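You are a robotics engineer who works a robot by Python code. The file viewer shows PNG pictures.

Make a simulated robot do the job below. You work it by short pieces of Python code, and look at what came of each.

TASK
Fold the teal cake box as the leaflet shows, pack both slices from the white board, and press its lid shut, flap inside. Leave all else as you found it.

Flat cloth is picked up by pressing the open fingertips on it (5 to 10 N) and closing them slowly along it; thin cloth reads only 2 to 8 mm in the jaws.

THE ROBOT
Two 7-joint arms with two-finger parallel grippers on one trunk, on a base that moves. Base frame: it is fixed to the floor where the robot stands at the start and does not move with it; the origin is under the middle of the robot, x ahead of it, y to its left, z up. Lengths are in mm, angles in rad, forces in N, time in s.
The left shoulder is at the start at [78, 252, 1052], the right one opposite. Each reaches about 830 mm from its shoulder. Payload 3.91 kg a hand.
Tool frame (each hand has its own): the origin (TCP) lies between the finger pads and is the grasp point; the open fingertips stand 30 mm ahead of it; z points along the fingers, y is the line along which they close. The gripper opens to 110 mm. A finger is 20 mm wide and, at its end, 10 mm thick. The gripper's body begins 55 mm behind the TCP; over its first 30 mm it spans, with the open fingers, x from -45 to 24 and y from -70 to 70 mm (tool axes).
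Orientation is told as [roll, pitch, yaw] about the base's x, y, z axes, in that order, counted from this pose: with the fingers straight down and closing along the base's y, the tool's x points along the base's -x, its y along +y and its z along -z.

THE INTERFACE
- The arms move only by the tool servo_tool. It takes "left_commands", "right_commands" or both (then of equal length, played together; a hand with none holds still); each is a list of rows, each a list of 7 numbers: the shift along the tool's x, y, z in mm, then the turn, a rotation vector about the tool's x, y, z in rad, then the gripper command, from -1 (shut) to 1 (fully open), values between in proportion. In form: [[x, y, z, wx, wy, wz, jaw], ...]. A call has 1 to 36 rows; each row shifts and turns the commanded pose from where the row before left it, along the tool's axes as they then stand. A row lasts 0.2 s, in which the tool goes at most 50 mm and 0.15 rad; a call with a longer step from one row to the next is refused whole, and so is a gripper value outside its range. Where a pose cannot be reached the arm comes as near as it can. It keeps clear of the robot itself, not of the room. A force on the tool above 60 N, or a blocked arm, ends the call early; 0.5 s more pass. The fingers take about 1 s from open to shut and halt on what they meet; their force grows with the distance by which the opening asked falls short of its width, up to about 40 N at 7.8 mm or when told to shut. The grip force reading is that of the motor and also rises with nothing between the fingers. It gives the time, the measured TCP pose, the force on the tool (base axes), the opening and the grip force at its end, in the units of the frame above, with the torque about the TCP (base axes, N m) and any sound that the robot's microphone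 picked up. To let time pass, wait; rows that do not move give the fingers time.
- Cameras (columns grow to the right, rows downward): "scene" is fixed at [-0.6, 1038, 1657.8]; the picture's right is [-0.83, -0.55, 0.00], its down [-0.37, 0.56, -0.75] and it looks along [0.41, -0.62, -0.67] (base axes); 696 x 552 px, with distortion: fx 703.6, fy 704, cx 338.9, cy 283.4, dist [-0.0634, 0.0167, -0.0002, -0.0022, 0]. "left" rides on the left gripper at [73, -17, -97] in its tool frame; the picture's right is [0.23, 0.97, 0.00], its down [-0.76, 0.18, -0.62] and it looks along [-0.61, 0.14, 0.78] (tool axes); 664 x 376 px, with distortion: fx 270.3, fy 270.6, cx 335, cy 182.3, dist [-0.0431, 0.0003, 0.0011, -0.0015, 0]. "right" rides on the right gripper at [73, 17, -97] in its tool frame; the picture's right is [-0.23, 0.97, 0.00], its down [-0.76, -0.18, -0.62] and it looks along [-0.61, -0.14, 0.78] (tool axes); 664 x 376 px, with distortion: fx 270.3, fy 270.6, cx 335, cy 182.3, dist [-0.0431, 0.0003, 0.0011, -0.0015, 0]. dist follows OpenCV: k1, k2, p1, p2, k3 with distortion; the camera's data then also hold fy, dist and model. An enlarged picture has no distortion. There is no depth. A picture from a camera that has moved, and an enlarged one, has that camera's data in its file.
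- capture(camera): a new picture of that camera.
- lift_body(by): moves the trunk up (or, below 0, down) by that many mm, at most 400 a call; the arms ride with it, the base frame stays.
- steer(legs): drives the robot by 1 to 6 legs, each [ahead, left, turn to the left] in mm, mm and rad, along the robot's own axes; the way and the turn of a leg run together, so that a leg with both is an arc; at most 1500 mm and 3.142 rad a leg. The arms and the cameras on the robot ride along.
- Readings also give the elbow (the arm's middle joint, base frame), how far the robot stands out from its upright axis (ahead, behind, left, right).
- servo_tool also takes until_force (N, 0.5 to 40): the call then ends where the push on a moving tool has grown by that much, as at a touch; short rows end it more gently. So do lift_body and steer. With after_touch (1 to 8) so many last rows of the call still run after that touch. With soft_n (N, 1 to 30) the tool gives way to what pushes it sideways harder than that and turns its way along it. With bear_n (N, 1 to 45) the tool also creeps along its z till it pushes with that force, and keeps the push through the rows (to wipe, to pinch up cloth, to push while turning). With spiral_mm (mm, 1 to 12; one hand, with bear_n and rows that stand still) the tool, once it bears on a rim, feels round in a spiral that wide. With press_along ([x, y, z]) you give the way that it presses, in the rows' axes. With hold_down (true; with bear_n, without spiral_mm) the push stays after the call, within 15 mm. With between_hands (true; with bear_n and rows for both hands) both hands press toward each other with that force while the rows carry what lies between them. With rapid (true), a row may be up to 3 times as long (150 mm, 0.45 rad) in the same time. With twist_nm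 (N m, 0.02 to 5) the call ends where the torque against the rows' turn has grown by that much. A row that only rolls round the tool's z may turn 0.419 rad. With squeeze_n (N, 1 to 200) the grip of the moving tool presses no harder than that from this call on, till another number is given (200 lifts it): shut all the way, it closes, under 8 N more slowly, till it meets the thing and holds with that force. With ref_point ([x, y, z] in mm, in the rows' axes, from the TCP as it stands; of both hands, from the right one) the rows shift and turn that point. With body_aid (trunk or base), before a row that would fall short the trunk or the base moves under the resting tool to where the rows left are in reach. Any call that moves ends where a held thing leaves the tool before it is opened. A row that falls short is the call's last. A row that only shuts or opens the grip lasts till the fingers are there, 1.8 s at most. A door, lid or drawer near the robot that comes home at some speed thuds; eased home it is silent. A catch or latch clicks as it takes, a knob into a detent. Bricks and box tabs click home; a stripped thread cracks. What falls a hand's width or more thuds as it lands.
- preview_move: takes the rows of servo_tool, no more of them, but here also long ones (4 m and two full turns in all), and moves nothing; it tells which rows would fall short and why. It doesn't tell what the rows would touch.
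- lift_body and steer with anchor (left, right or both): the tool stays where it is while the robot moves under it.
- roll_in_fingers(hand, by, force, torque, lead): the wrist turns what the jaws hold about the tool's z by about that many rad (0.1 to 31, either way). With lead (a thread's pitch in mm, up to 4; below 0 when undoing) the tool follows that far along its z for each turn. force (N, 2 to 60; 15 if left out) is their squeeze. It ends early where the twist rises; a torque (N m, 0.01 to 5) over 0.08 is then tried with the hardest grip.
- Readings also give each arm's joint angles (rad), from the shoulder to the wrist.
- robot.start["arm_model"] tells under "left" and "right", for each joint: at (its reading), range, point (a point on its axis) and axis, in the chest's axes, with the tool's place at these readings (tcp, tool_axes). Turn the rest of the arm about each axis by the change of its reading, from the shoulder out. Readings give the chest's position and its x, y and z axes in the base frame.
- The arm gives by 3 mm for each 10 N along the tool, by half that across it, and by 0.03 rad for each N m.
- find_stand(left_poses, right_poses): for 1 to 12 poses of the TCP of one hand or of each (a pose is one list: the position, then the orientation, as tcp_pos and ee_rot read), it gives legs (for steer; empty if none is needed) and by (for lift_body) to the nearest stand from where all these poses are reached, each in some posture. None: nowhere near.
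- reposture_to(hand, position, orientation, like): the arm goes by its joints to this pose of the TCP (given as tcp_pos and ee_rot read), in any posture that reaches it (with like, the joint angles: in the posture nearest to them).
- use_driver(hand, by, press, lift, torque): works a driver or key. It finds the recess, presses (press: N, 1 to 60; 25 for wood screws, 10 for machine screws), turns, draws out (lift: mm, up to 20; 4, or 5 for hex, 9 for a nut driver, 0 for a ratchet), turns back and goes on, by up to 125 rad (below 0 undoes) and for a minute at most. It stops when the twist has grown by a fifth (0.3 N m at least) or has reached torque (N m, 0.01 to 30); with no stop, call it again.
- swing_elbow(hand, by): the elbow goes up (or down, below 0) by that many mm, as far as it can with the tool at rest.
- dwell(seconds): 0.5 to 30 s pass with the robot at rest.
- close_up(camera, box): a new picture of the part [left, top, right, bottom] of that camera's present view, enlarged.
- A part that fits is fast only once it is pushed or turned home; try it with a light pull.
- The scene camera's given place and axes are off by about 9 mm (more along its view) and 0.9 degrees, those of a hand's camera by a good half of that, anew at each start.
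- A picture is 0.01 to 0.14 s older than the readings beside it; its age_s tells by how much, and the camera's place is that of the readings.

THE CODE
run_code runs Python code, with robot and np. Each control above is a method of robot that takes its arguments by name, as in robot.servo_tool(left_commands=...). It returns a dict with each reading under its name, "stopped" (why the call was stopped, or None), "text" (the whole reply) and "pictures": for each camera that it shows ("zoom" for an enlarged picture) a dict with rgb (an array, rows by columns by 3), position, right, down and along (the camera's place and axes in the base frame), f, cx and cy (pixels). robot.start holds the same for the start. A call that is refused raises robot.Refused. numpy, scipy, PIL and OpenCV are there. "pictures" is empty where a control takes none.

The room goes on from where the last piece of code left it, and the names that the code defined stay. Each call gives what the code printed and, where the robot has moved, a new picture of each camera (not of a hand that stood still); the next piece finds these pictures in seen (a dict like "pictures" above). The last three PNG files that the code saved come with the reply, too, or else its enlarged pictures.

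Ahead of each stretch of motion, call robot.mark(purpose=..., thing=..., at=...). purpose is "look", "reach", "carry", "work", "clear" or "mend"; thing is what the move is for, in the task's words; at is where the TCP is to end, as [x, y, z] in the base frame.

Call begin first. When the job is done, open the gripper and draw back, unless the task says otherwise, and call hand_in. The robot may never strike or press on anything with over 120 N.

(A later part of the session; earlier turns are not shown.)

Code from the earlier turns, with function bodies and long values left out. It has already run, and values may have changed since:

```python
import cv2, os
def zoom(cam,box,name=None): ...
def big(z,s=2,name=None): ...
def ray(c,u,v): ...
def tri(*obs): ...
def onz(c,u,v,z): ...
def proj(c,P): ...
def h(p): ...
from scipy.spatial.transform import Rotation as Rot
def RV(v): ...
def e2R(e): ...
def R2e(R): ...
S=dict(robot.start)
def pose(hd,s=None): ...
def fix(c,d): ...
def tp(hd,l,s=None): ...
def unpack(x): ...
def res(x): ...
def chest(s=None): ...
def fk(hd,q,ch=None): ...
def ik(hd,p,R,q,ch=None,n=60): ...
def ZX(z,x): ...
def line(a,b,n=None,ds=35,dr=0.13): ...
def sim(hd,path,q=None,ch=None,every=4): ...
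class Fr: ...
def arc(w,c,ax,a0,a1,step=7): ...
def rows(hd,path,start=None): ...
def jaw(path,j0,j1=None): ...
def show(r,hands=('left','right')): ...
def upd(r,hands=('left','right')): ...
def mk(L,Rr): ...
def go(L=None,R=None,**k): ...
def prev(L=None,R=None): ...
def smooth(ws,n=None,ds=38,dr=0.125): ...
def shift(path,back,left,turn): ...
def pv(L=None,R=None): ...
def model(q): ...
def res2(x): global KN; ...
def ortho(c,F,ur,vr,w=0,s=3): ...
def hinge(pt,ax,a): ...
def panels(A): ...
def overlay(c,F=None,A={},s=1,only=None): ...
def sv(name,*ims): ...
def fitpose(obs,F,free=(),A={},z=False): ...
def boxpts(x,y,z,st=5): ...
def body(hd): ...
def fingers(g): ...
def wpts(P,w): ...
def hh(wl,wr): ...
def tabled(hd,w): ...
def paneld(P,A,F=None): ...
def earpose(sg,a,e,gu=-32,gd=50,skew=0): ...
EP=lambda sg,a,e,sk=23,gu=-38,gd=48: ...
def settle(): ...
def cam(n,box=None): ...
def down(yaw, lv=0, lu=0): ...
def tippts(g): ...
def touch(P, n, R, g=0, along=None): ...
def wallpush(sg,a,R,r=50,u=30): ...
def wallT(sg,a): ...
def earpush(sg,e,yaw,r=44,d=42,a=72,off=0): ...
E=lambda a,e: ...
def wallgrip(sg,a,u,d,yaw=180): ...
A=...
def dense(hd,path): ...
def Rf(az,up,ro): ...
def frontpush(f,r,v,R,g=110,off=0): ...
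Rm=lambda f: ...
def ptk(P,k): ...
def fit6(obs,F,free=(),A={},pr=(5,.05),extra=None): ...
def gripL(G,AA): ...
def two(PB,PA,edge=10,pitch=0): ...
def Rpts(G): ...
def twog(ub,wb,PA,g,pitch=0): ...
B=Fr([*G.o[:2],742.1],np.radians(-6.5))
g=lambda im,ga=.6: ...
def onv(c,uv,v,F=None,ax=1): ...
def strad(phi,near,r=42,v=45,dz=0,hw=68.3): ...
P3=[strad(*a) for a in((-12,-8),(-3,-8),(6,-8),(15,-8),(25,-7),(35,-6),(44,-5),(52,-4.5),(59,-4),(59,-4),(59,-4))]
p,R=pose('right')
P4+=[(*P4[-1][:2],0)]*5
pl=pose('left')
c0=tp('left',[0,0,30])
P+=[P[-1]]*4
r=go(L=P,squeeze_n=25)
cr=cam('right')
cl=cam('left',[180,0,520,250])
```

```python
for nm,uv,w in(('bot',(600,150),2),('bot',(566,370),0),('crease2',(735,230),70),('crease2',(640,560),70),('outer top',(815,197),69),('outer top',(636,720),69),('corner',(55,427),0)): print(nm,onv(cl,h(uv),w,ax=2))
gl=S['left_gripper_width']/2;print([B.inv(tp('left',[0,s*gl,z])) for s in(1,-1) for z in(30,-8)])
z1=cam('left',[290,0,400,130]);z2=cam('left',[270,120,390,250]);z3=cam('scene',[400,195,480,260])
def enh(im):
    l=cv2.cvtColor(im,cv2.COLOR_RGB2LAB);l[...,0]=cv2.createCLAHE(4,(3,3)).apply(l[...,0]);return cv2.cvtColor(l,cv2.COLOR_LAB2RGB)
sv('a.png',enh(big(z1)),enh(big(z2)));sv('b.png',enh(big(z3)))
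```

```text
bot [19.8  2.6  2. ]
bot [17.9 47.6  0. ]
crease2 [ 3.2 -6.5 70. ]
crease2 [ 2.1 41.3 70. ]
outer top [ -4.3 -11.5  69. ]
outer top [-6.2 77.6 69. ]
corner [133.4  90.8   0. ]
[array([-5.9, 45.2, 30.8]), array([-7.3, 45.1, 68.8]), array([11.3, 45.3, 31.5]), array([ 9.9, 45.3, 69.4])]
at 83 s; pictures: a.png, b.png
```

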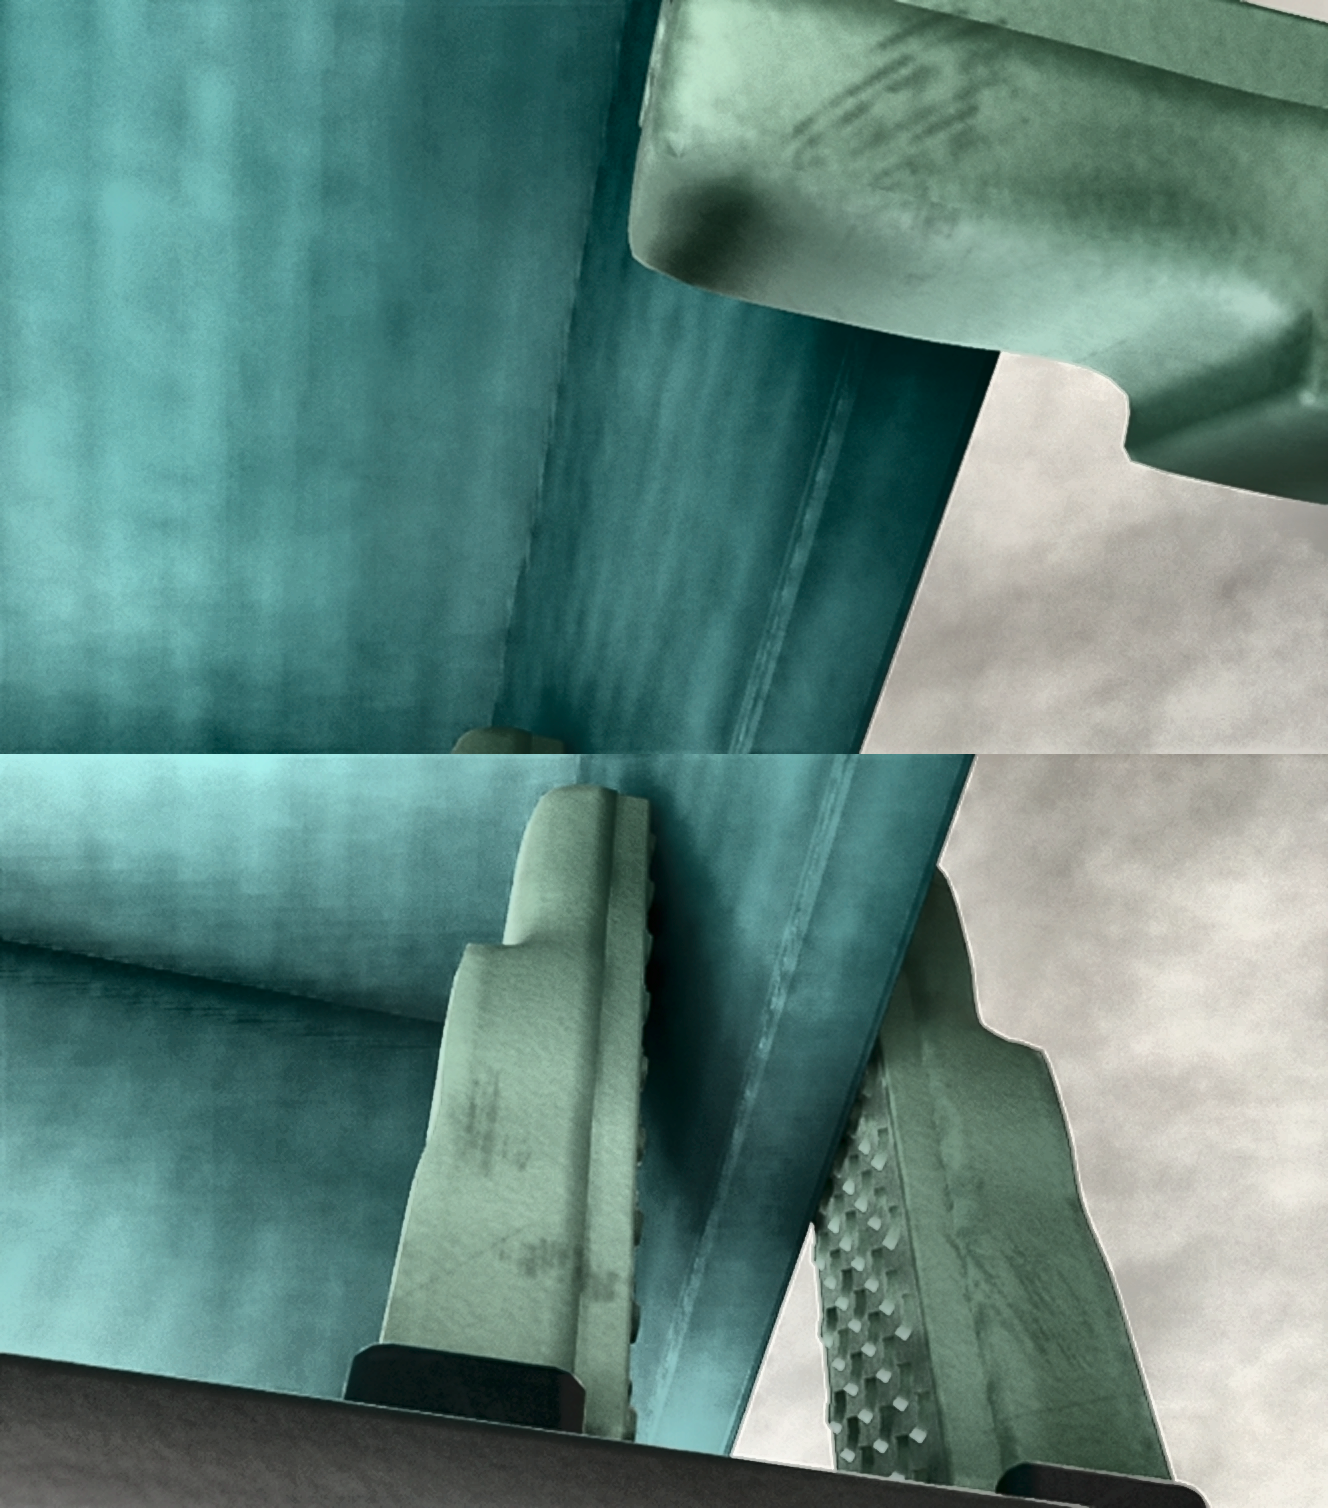

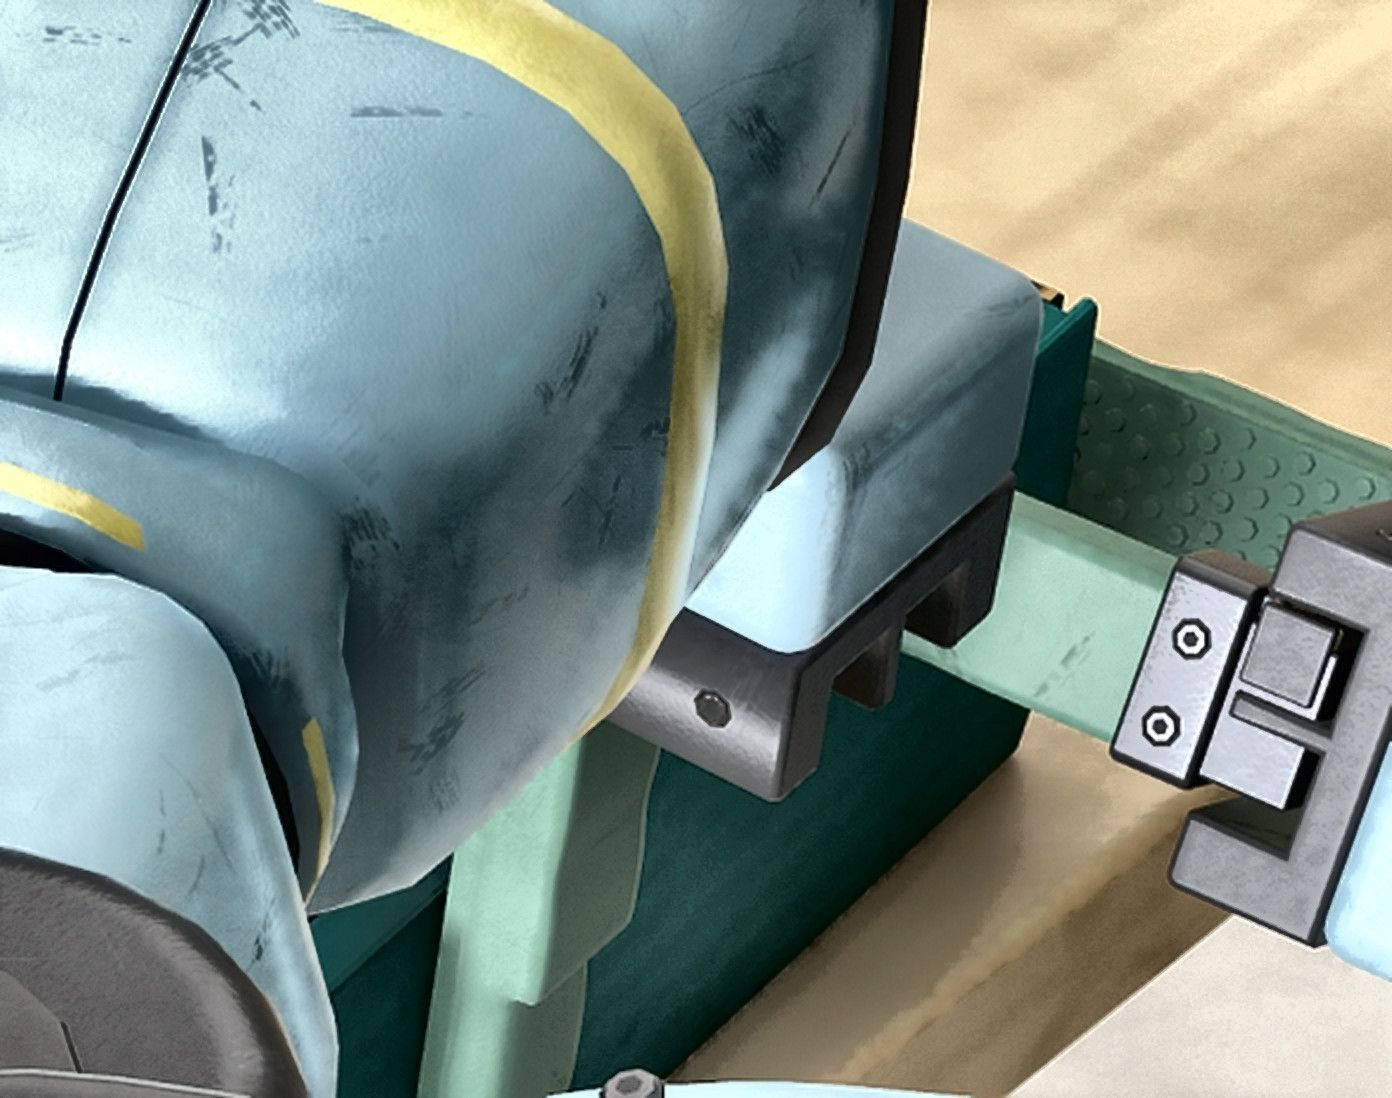

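```python
B=Fr(B.p(-1.8,-1.2,0),B.yaw+np.radians(1.1))
def pin(near,far,w,v=46,pitch=0): return (*B.w([(far+near)/2,v,w+30],down(90,0,pitch)),far-near)
P=[pin(-4,19,31,pitch=-1),pin(-4.5,24,30),pin(-4.5,24,23),pin(-4.5,24,15),pin(-4.5,24,8),pin(-4.5,24,8)]
print([round(hh(w,pose('right'))) for w in P+[pin(-3,7,8)]])
robot.mark(purpose='work',thing='tabs of the teal cake box',at=[float(a) for a in pin(-3,6,8)[0]])
r=go(L=P);settle()
cr=cam('right');cl=cam('left',[180,0,520,250])
sv('b.png',g(overlay(cl,A=A,s=2,only=('sL','base'))),g(overlay(cr,A=A,s=2)));Rpts(B)
def Lpts(): gl=S['left_gripper_width']/2;print('L pads',[B.inv(tp('left',[0,s*gl,z])) for s in(1,-1) for z in(30,-30)],np.degrees(Rot.from_matrix(B.R.T@pose('left')[1]@down(90).T).as_rotvec()))
Lpts()
```

```text
[32, 32, 29, 26, 23, 23, 22]
t 84.6 stopped None {'right_still pressing with': 4, "left joints allow a turn about the tool's z of": [2.618, -3.491]}
  left [446.7, 38.0, 778.8] box [ 8.9 45.8 36.7] F [2.4, -0.4, 1.0] T [0.0, -0.02, 0.01] w 28.3 0.5 q [1.81, 0.36, -1.37, 1.59, -1.87, 1.65, -0.32] el [352.7, 331.9, 955.7]
  right [417.7, -70.3, 803.8] box [ -9.8 -64.8  61.7] F [-0.7, 0.8, 2.5] T [0.15, -0.08, 0.01] w 79.8 1.0 q [0.86, 0.32, -1.04, 1.99, -0.99, -1.07, 1.7] el [49.1, -299.0, 749.2]
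  err left [-0.9 -0.2 -1.3] 0.011
B top [ 19.1 -31.2  86.7] B bot [ 18.9 -22.7  68.5] A top [  20.5 -103.5   53. ] A bot [ 20.3 -95.1  34.9]
L pads [array([-6. , 44.1,  7.9]), array([-5.6, 44.1, 67.9]), array([22.3, 43.8,  7.8]), array([22.7, 43.8, 67.8])] [-0.   0.3 -0.5]
at 85 s; pictures: scene, left, b.png
```

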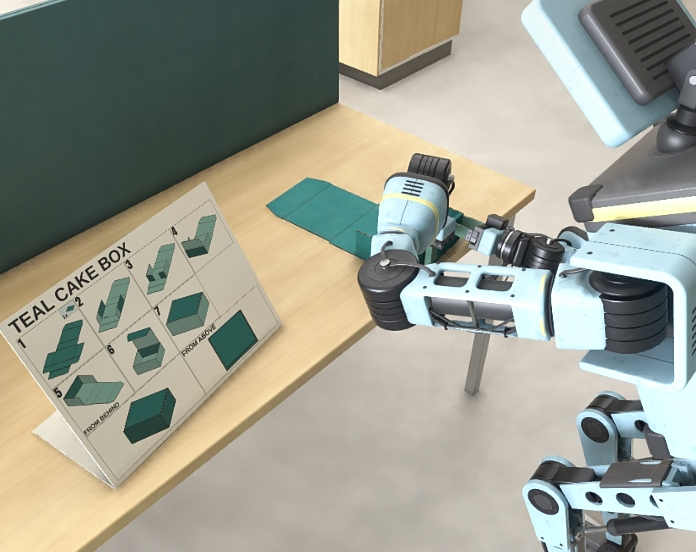

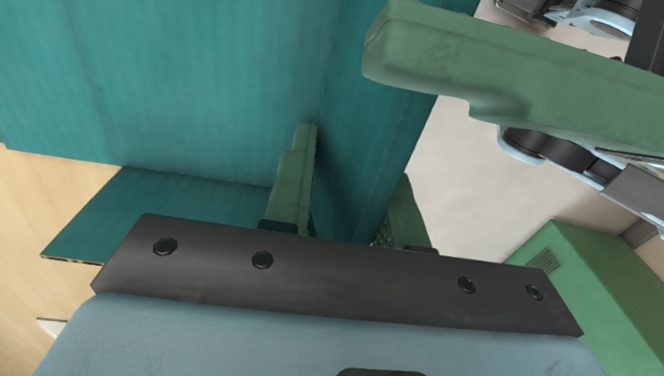

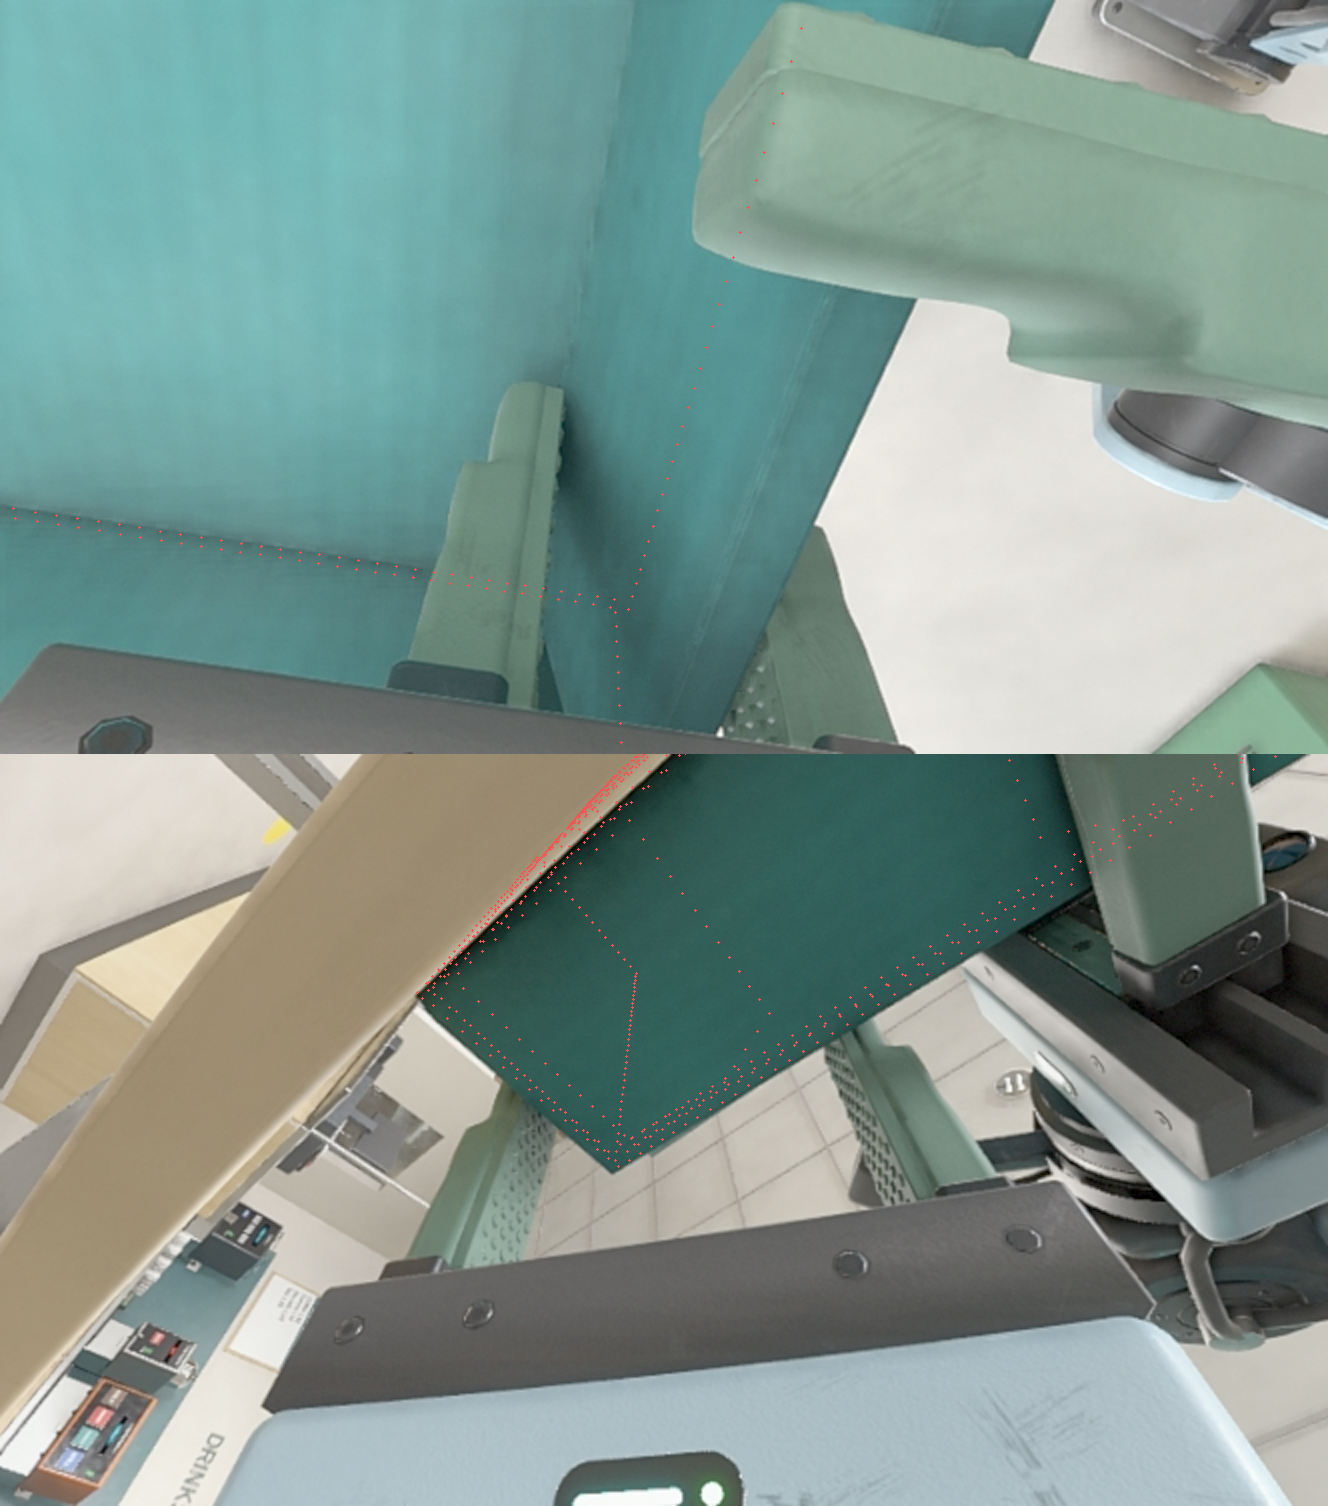

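```python
p,R=pose('right')
r=go(R=[(p,R,80)]*2,bear_n=1.5,press_along=[float(a) for a in R.T@[0,0,-1]],hold_down=True);settle()
P=[pin(-3.3,19.5,9),(*pin(-3,16,9.3)[:2],12),(*pin(-3,12,9.3)[:2],6),(*pin(-3,8.5,9.3)[:2],0)]+[(*pin(-3,7,9.3)[:2],0)]*5
r=go(L=P,squeeze_n=200);settle()
cr=cam('right');cl=cam('left',[180,0,520,250])
sv('b.png',g(overlay(cl,A=A,s=2,only=('sL','base'))),g(overlay(cr,A=A,s=2)));Rpts(B);Lpts()
```

```text
t 85.2 stopped None {'left_mean force': [1.43, -0.08, 0.28], 'right_mean force': [-0.55, 0.8, 3.44], 'right_still pressing with': 1.5, "right joints allow a turn about the tool's z of": [1.745, -5.934]}
  left [446.8, 37.9, 778.8] box [ 9.  45.7 36.7] F [1.8, -0.2, 2.4] T [0.02, -0.04, -0.02] w 28.3 0.2 q [1.81, 0.36, -1.37, 1.59, -1.87, 1.65, -0.32] el [352.7, 331.9, 955.7]
  right [417.6, -70.3, 804.0] box [ -9.9 -64.8  61.9] F [-0.1, 0.8, 1.9] T [0.05, -0.04, 0.02] w 79.9 1.2 q [0.86, 0.32, -1.04, 1.99, -0.99, -1.08, 1.69] el [49.1, -299.0, 749.2]
  err right [ 0.3 -1.2  1.2] 0.005
t 87.7 stopped None {'left_mean force': [1.22, -0.81, -0.09], 'right_mean force': [-0.53, 0.3, 1.19], 'right_still pressing with': 1.5, "left joints allow a turn about the tool's z of": [2.618, -3.491]}
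  left [438.6, 41.4, 780.6] box [ 0.5 48.4 38.5] F [0.9, -0.1, 0.0] T [-0.08, -0.09, 0.13] w 8.7 30.7 q [1.81, 0.37, -1.37, 1.63, -1.88, 1.66, -0.28] el [351.5, 339.7, 952.3]
  right [416.5, -69.2, 805.7] box [-11.1 -63.8  63.6] F [-0.3, -0.5, 1.1] T [0.07, -0.07, 0.07] w 79.8 0.0 q [0.87, 0.32, -1.04, 2.0, -0.98, -1.08, 1.68] el [48.9, -298.9, 746.4]
  err left [-1.3  2.5 -0.8] 0.003
B top [ 19.6 -29.4  90.2] B bot [ 19.4 -21.1  72. ] A top [  20.9 -102.    57.1] A bot [ 20.7 -93.7  38.9]
L pads [array([-2.9, 48.7,  9.6]), array([-2.8, 48.5, 69.6]), array([ 5.8, 48.8,  9.6]), array([ 5.9, 48.6, 69.6])] [0.2 0.1 0.3]
at 88 s; pictures: scene, left, b.png
```

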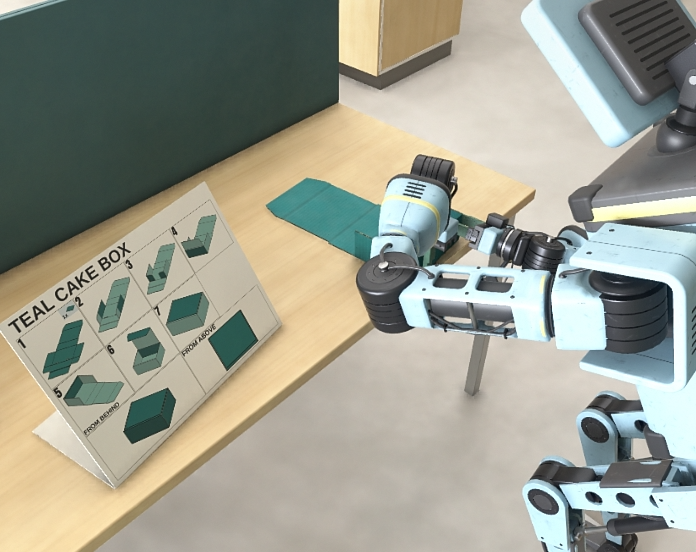

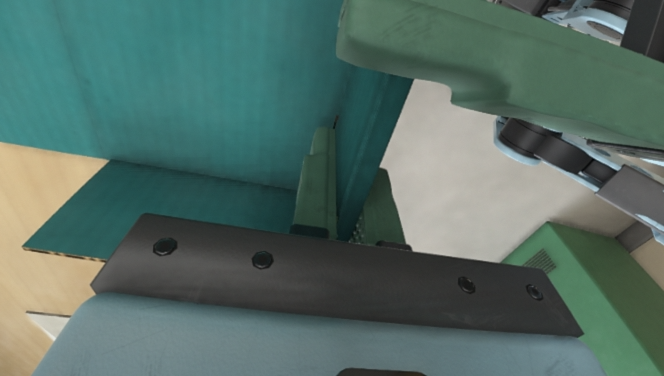

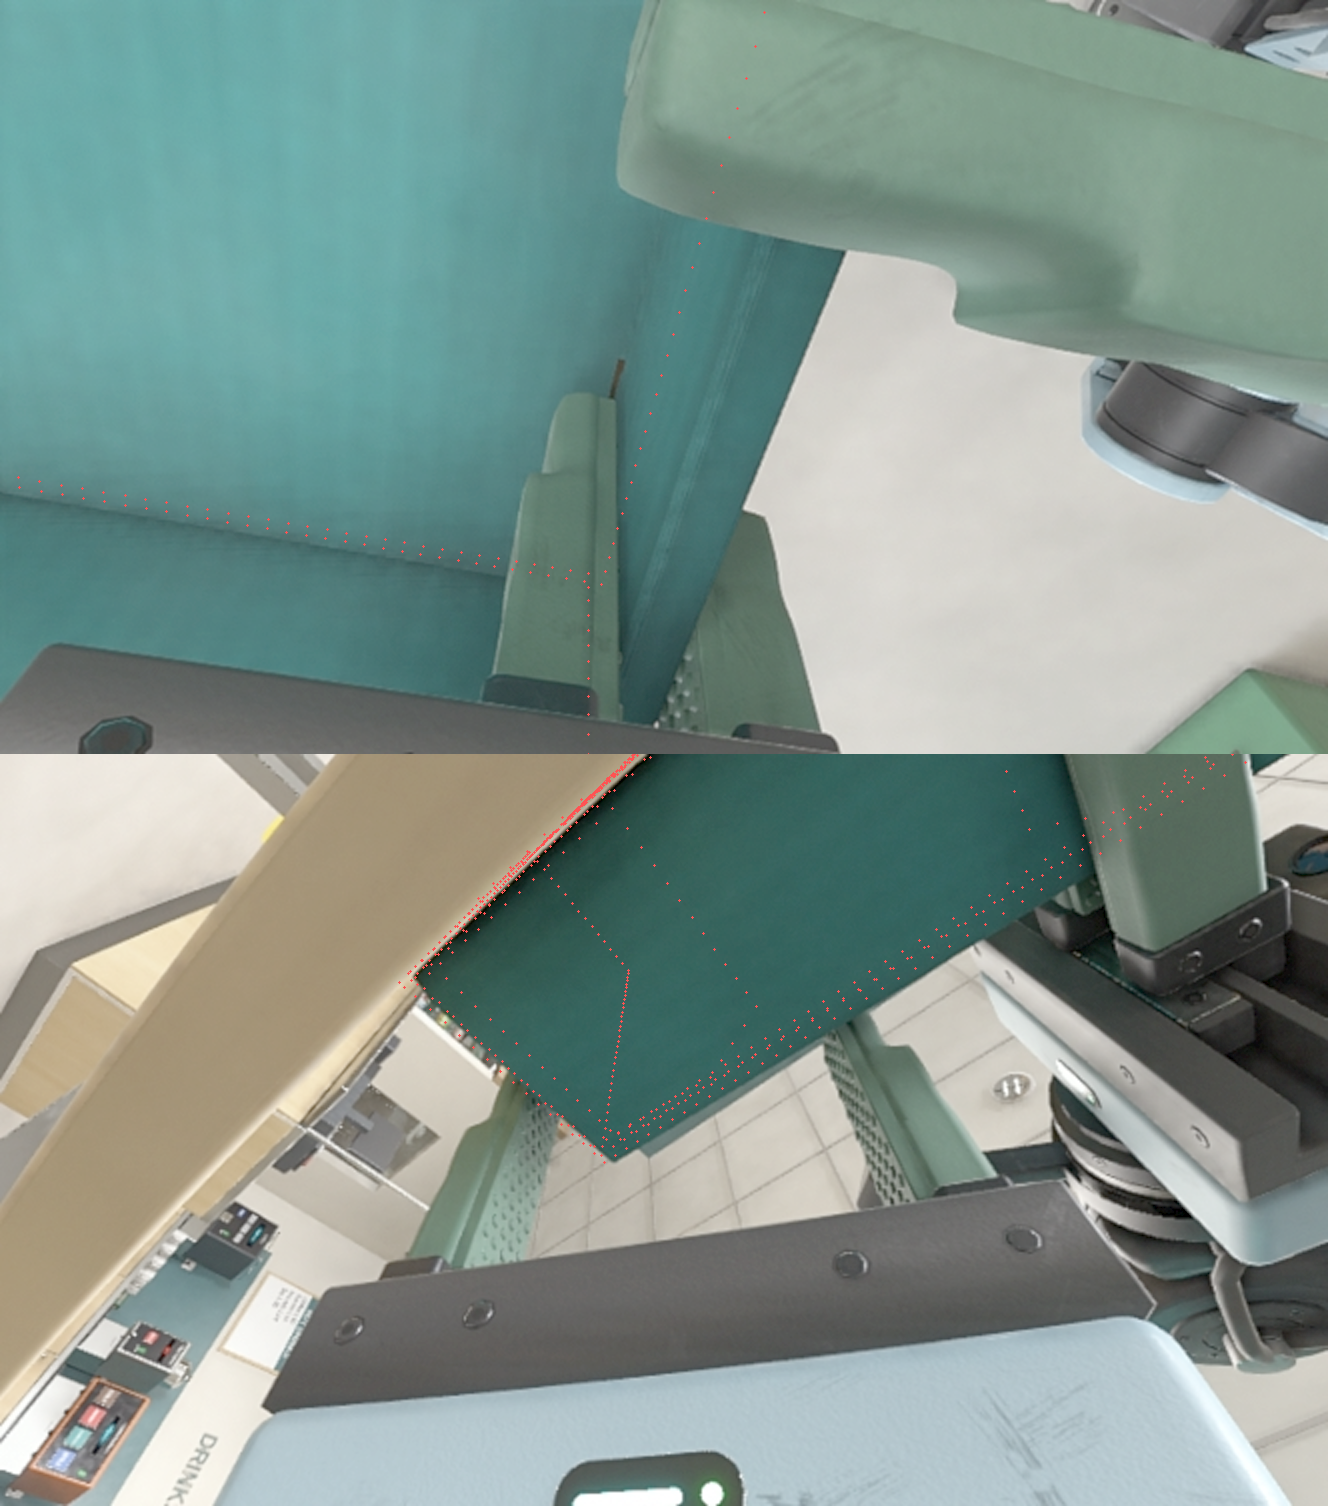

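```python
pl=pose('left')
r=go(L=[(*pl,0)]*3,squeeze_n=7);settle()
p,R=pose('right')
r=go(R=[(p,R,80)]*7,bear_n=20,press_along=[float(a) for a in R.T@[0,0,-1]],hold_down=True);settle()
cr=cam('right');cl=cam('left',[180,0,520,250])
sv('b.png',g(overlay(cl,A=A,s=2,only=('sL','base'))),g(overlay(cr,A=A,s=2)));Rpts(B);Lpts()
```

```text
t 88.4 stopped None {'left_mean force': [1.12, 0.34, 0.18], 'right_mean force': [-0.59, 0.03, 1.25], 'right_still pressing with': 1.5, "left joints allow a turn about the tool's z of": [2.618, -3.491]}
  left [439.1, 42.0, 779.6] box [ 0.9 49.  37.5] F [1.5, 0.3, 0.0] T [-0.01, -0.01, 0.13] w 8.9 9.6 q [1.81, 0.37, -1.37, 1.63, -1.88, 1.66, -0.28] el [351.5, 339.7, 952.3]
  right [416.6, -69.4, 805.4] box [-11.  -64.   63.3] F [-0.9, -0.2, 0.9] T [0.09, -0.03, 0.03] w 79.8 0.5 q [0.87, 0.32, -1.04, 2.0, -0.98, -1.08, 1.68] el [48.9, -298.9, 746.4]
  err left [-0.6  0.4 -2.1] 0.008
t 90.0 stopped None {'left_mean force': [3.32, -0.04, -0.15], 'right_mean force': [-1.27, -1.66, 15.44], 'right_still pressing with': 20, "right joints allow a turn about the tool's z of": [1.745, -5.934]}
  left [439.1, 42.0, 779.2] box [ 0.9 49.  37.1] F [3.0, -0.6, 0.3] T [0.03, 0.04, 0.09] w 9.2 9.3 q [1.81, 0.37, -1.37, 1.63, -1.88, 1.66, -0.29] el [351.5, 339.7, 952.3]
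  right [417.3, -68.5, 803.2] box [-10.4 -63.   61.1] F [-2.2, -0.8, 19.9] T [0.79, -0.36, 0.02] w 80.6 3.7 q [0.86, 0.31, -1.03, 1.98, -1.02, -1.05, 1.74] el [44.2, -293.9, 746.9]
  err right [-0.7 -0.8 -3.2] 0.038
B top [ 20.2 -31.5  87.8] B bot [ 20.4 -22.6  69.8] A top [  22.2 -103.8   52.2] A bot [ 22.4 -94.9  34.2]
L pads [array([-3.8, 47.9,  8.6]), array([-3.8, 47.7, 68.6]), array([ 5.4, 47.9,  8.6]), array([ 5.4, 47.7, 68.6])] [ 0.2  0.  -0.1]
at 90 s; pictures: scene, right, b.png
```

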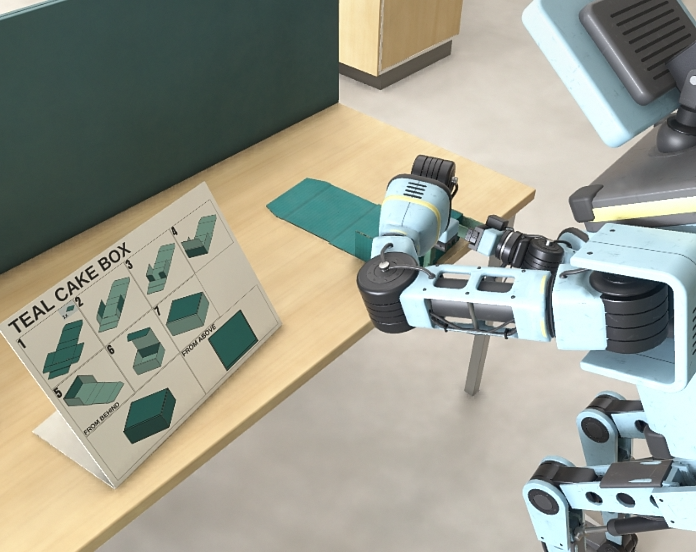

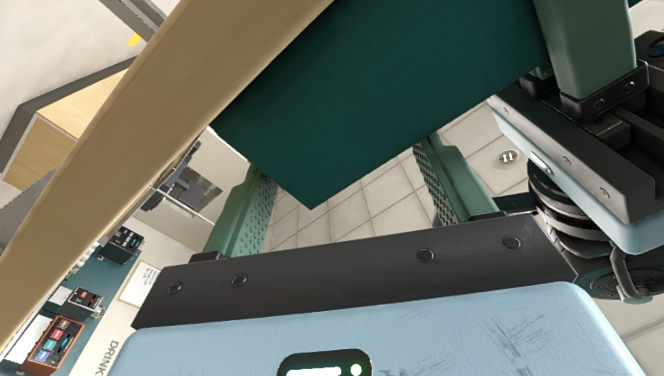

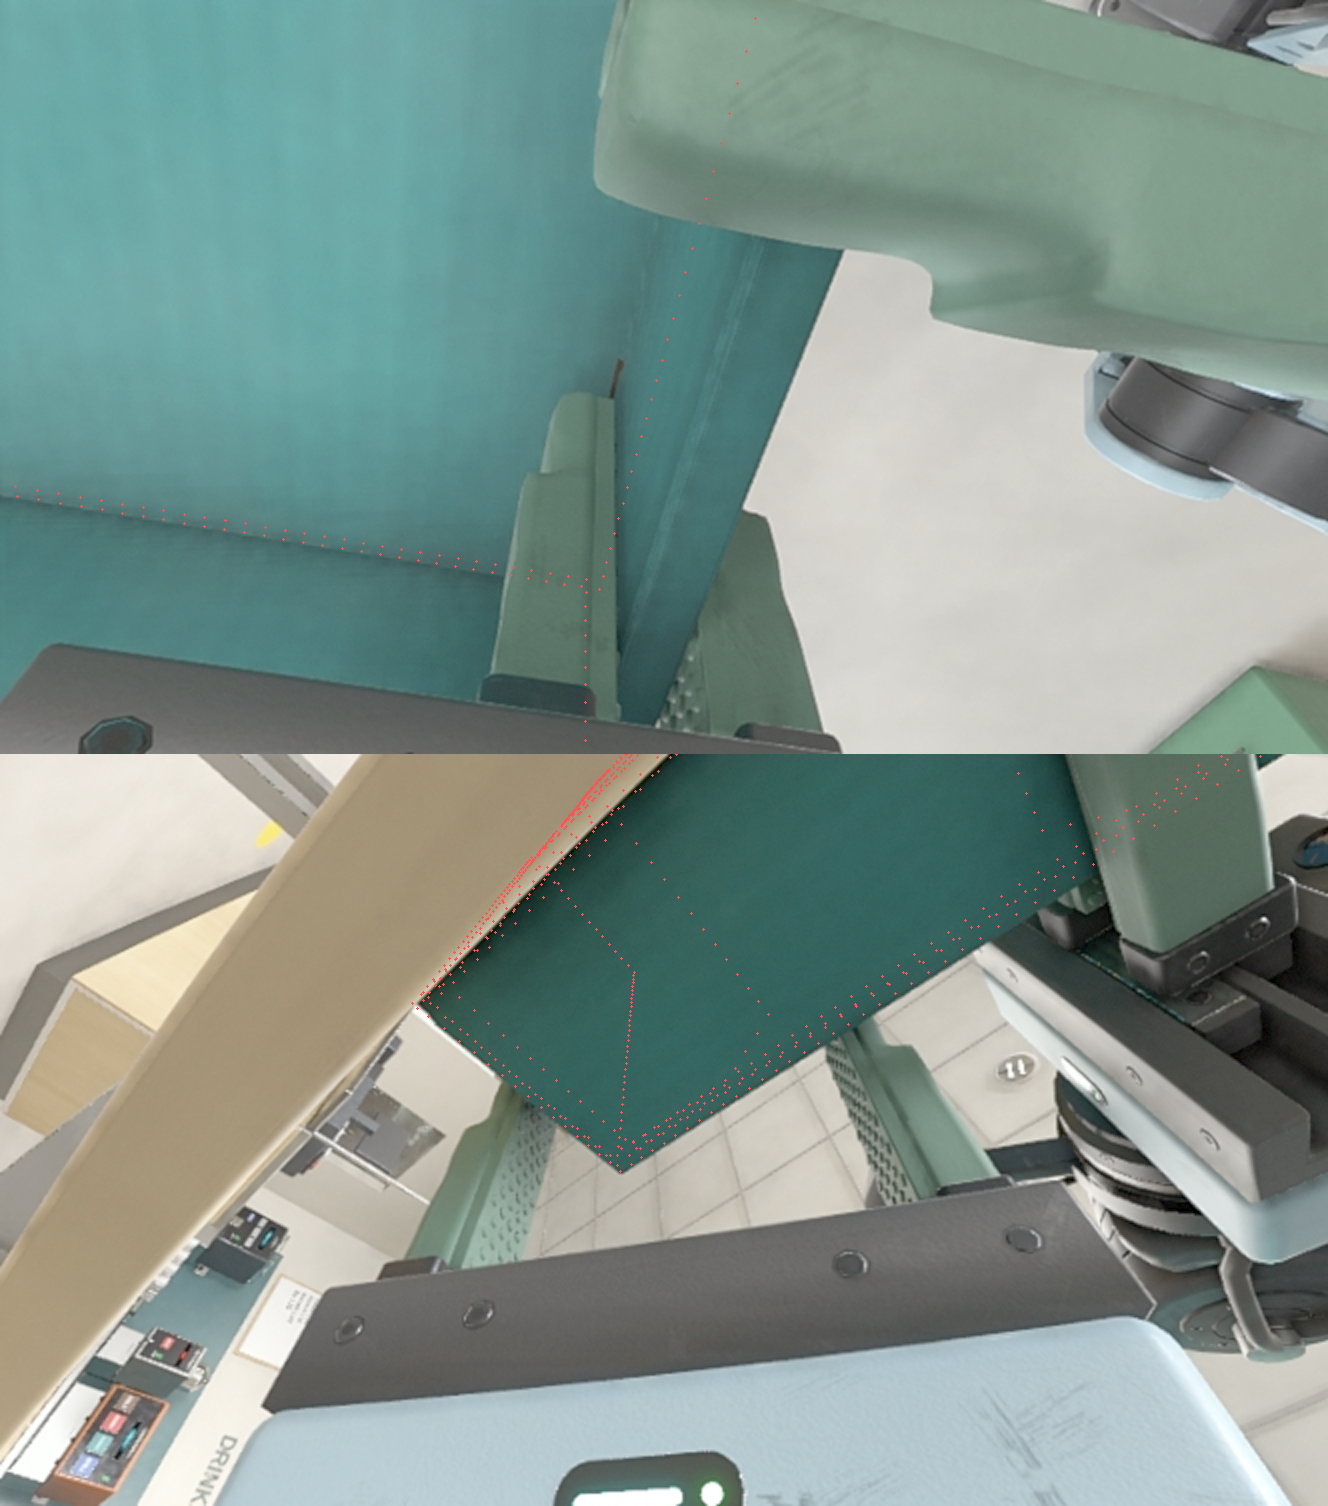

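```python
z1=cam('left',[310,95,370,140])
sv('a.png',enh(overlay(z1,A=A,s=2,only=('slotL',))))
for uv in ((620,360),(612,397)):print([onv(cl,h(uv),w,ax=2) for w in (0,2.5)])
print(r['text'][:300])
```

```text
[array([ 6.1, 35. ,  0. ]), array([ 6.4, 33.9,  2.5])]
[array([ 5.9, 42.8,  0. ]), array([ 6.2, 41.6,  2.5])]
clock: 90.0
left_tcp_pos: [439.1, 42.0, 779.2]
left_ee_rot: [0.002, 0.0, 1.475]
left_force: [3.0, -0.6, 0.3]
left_mean force: [3.32, -0.04, -0.15]
left_wrist_torque: [0.03, 0.04, 0.09]
left_gripper_width: 9.2
left_finger_force: 9.3
left_joint angles: [1.806, 0.37, -1.374, 1.63, -1.878, 1.658, -0.288
at 91 s; pictures: a.png
```

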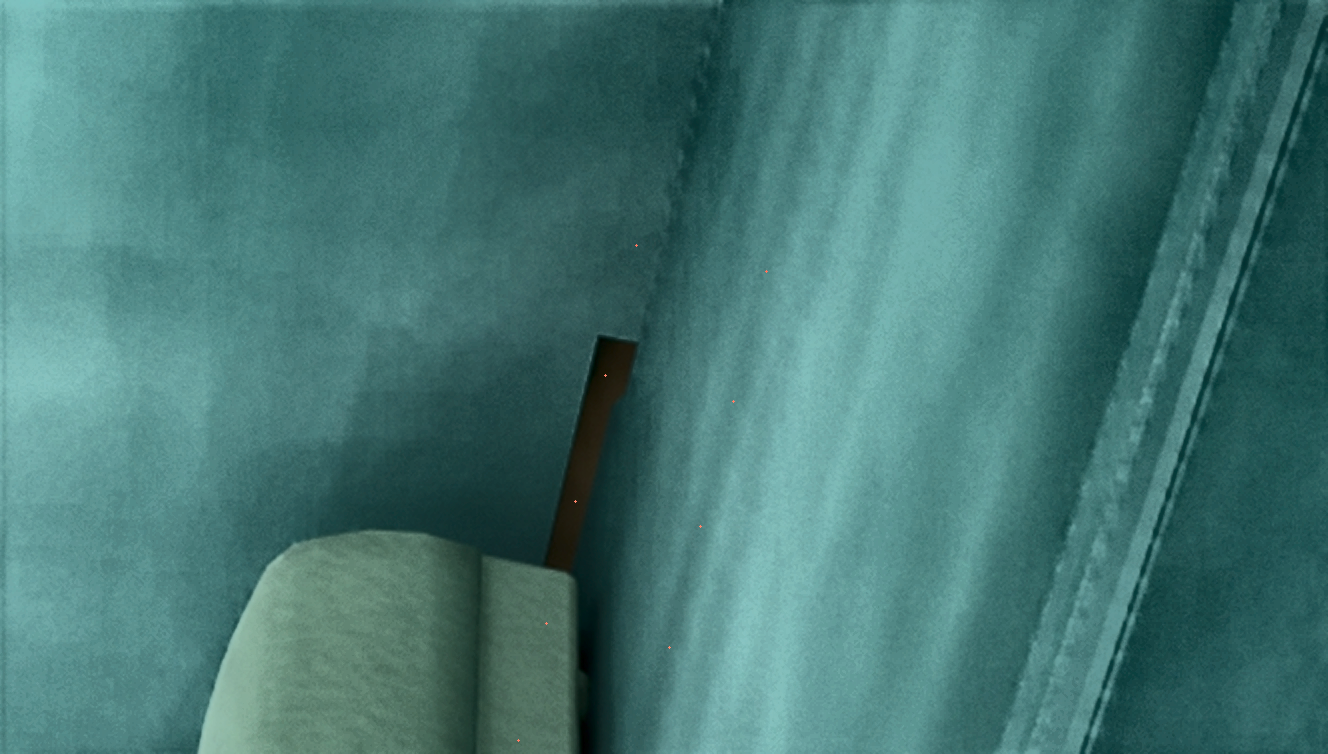

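```python
settle();Rpts(B);pl=pose('left')
r=go(L=[(*pl,0)]*5,squeeze_n=3);settle();print(r['text'])
z1=cam('left',[310,95,370,140])
sv('a.png',enh(overlay(z1,A=A,s=2,only=('slotL',))));Rpts(B);Lpts()
```

```text
B top [ 20.4 -31.4  87.2] B bot [ 20.6 -22.6  69.3] A top [  22.3 -103.7   51.7] A bot [ 22.5 -94.9  33.7]
t 92.4 stopped None {'left_mean force': [2.97, -0.33, 0.17], 'right_mean force': [-1.27, -1.62, 19.16], 'right_still pressing with': 20, "left joints allow a turn about the tool's z of": [2.618, -3.491]}
  left [439.0, 42.1, 779.2] box [ 0.8 49.1 37.1] F [4.0, 0.1, 0.0] T [0.01, 0.04, 0.04] w 9.7 4.5 q [1.81, 0.37, -1.37, 1.63, -1.88, 1.66, -0.28] el [351.5, 339.7, 952.3]
  right [417.4, -68.5, 802.7] box [-10.3 -63.   60.6] F [-0.5, -1.2, 18.8] T [0.8, -0.3, 0.04] w 80.6 3.6 q [0.86, 0.31, -1.03, 1.98, -1.02, -1.05, 1.74] el [44.2, -293.9, 746.9]
  err left [ 0.2  1.3 -1.4] 0.004
clock: 92.4
left_tcp_pos: [439.0, 42.1, 779.2]
left_ee_rot: [0.002, 0.0, 1.476]
left_force: [4.0, 0.1, 0.0]
left_mean force: [2.97, -0.33, 0.17]
left_wrist_torque: [0.01, 0.04, 0.04]
left_gripper_width: 9.7
left_finger_force: 4.5
left_joint angles: [1.806, 0.37, -1.374, 1.63, -1.878, 1.658, -0.284]
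left_elbow: [351.5, 339.7, 952.3]
right_tcp_pos: [417.4, -68.5, 802.7]
right_ee_rot: [1.615, -1.116, -1.686]
right_force: [-0.5, -1.2, 18.8]
right_mean force: [-1.27, -1.62, 19.16]
right_still pressing with: 20
right_wrist_torque: [0.8, -0.3, 0.04]
right_gripper_width: 80.6
right_finger_force: 3.6
right_joint angles: [0.855, 0.312, -1.031, 1.976, -1.023, -1.051, 1.735]
right_elbow: [44.2, -293.9, 746.9]
left joints allow a turn about the tool's z of: [2.618, -3.491]
trunk travel left (down, up): [-314.0, 200.0]
robot x, y, heading: [-80.6, 57.0, -0.162]
stands out: [573.0, 314.0, 413.0, 399.0]
chest position: [-23.3, 49.1, 1062.3]
chest axes: [[0.8295, -0.1377, -0.5413], [0.1638, 0.9865, 0.0001], [0.534, -0.0888, 0.8408]]
B top [ 20.4 -31.4  87.2] B bot [ 20.6 -22.6  69.3] A top [  22.3 -103.7   51.7] A bot [ 22.5 -94.9  33.7]
L pads [array([-4.9, 46.9,  7.8]), array([-4.8, 46.8, 67.8]), array([ 4.8, 46.9,  7.8]), array([ 4.9, 46.8, 67.8])] [0.1 0.1 0. ]
at 92 s; pictures: scene, a.png
```

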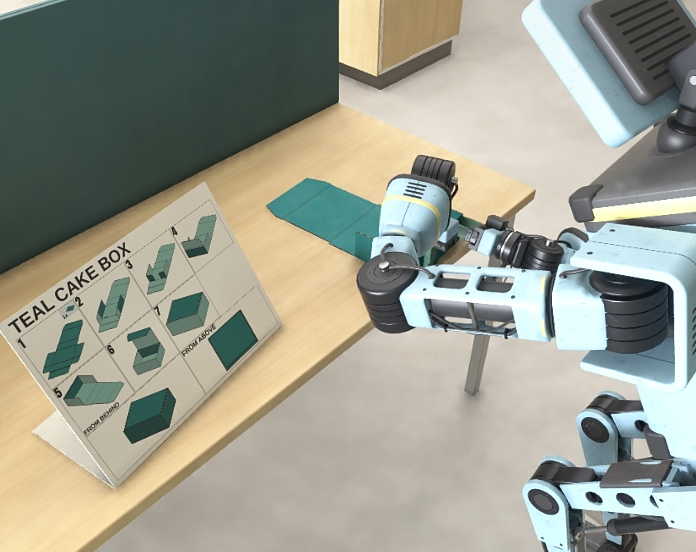

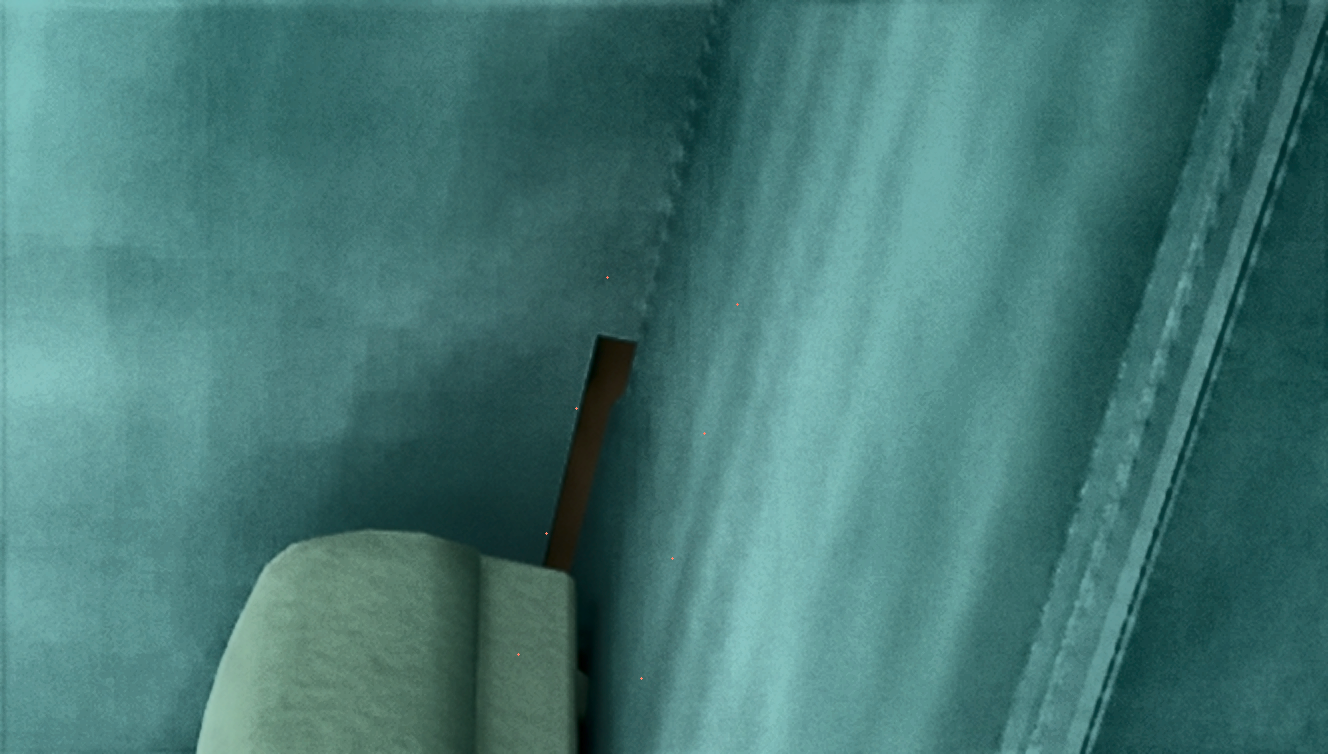

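```python
cl=cam('left');cr=cam('right');c=cam('scene',[330,170,500,300]);zl=cam('left',[0,120,240,290])
A.update(s1=85,s2=95,f=90,eL=90,eR=90)
sv('a.png',overlay(c,A=A,s=2));sv('b.png',overlay(zl,A=A,s=2),g(overlay(cr,A=A,s=2)))
```

```text
at 92 s; pictures: a.png, b.png
```

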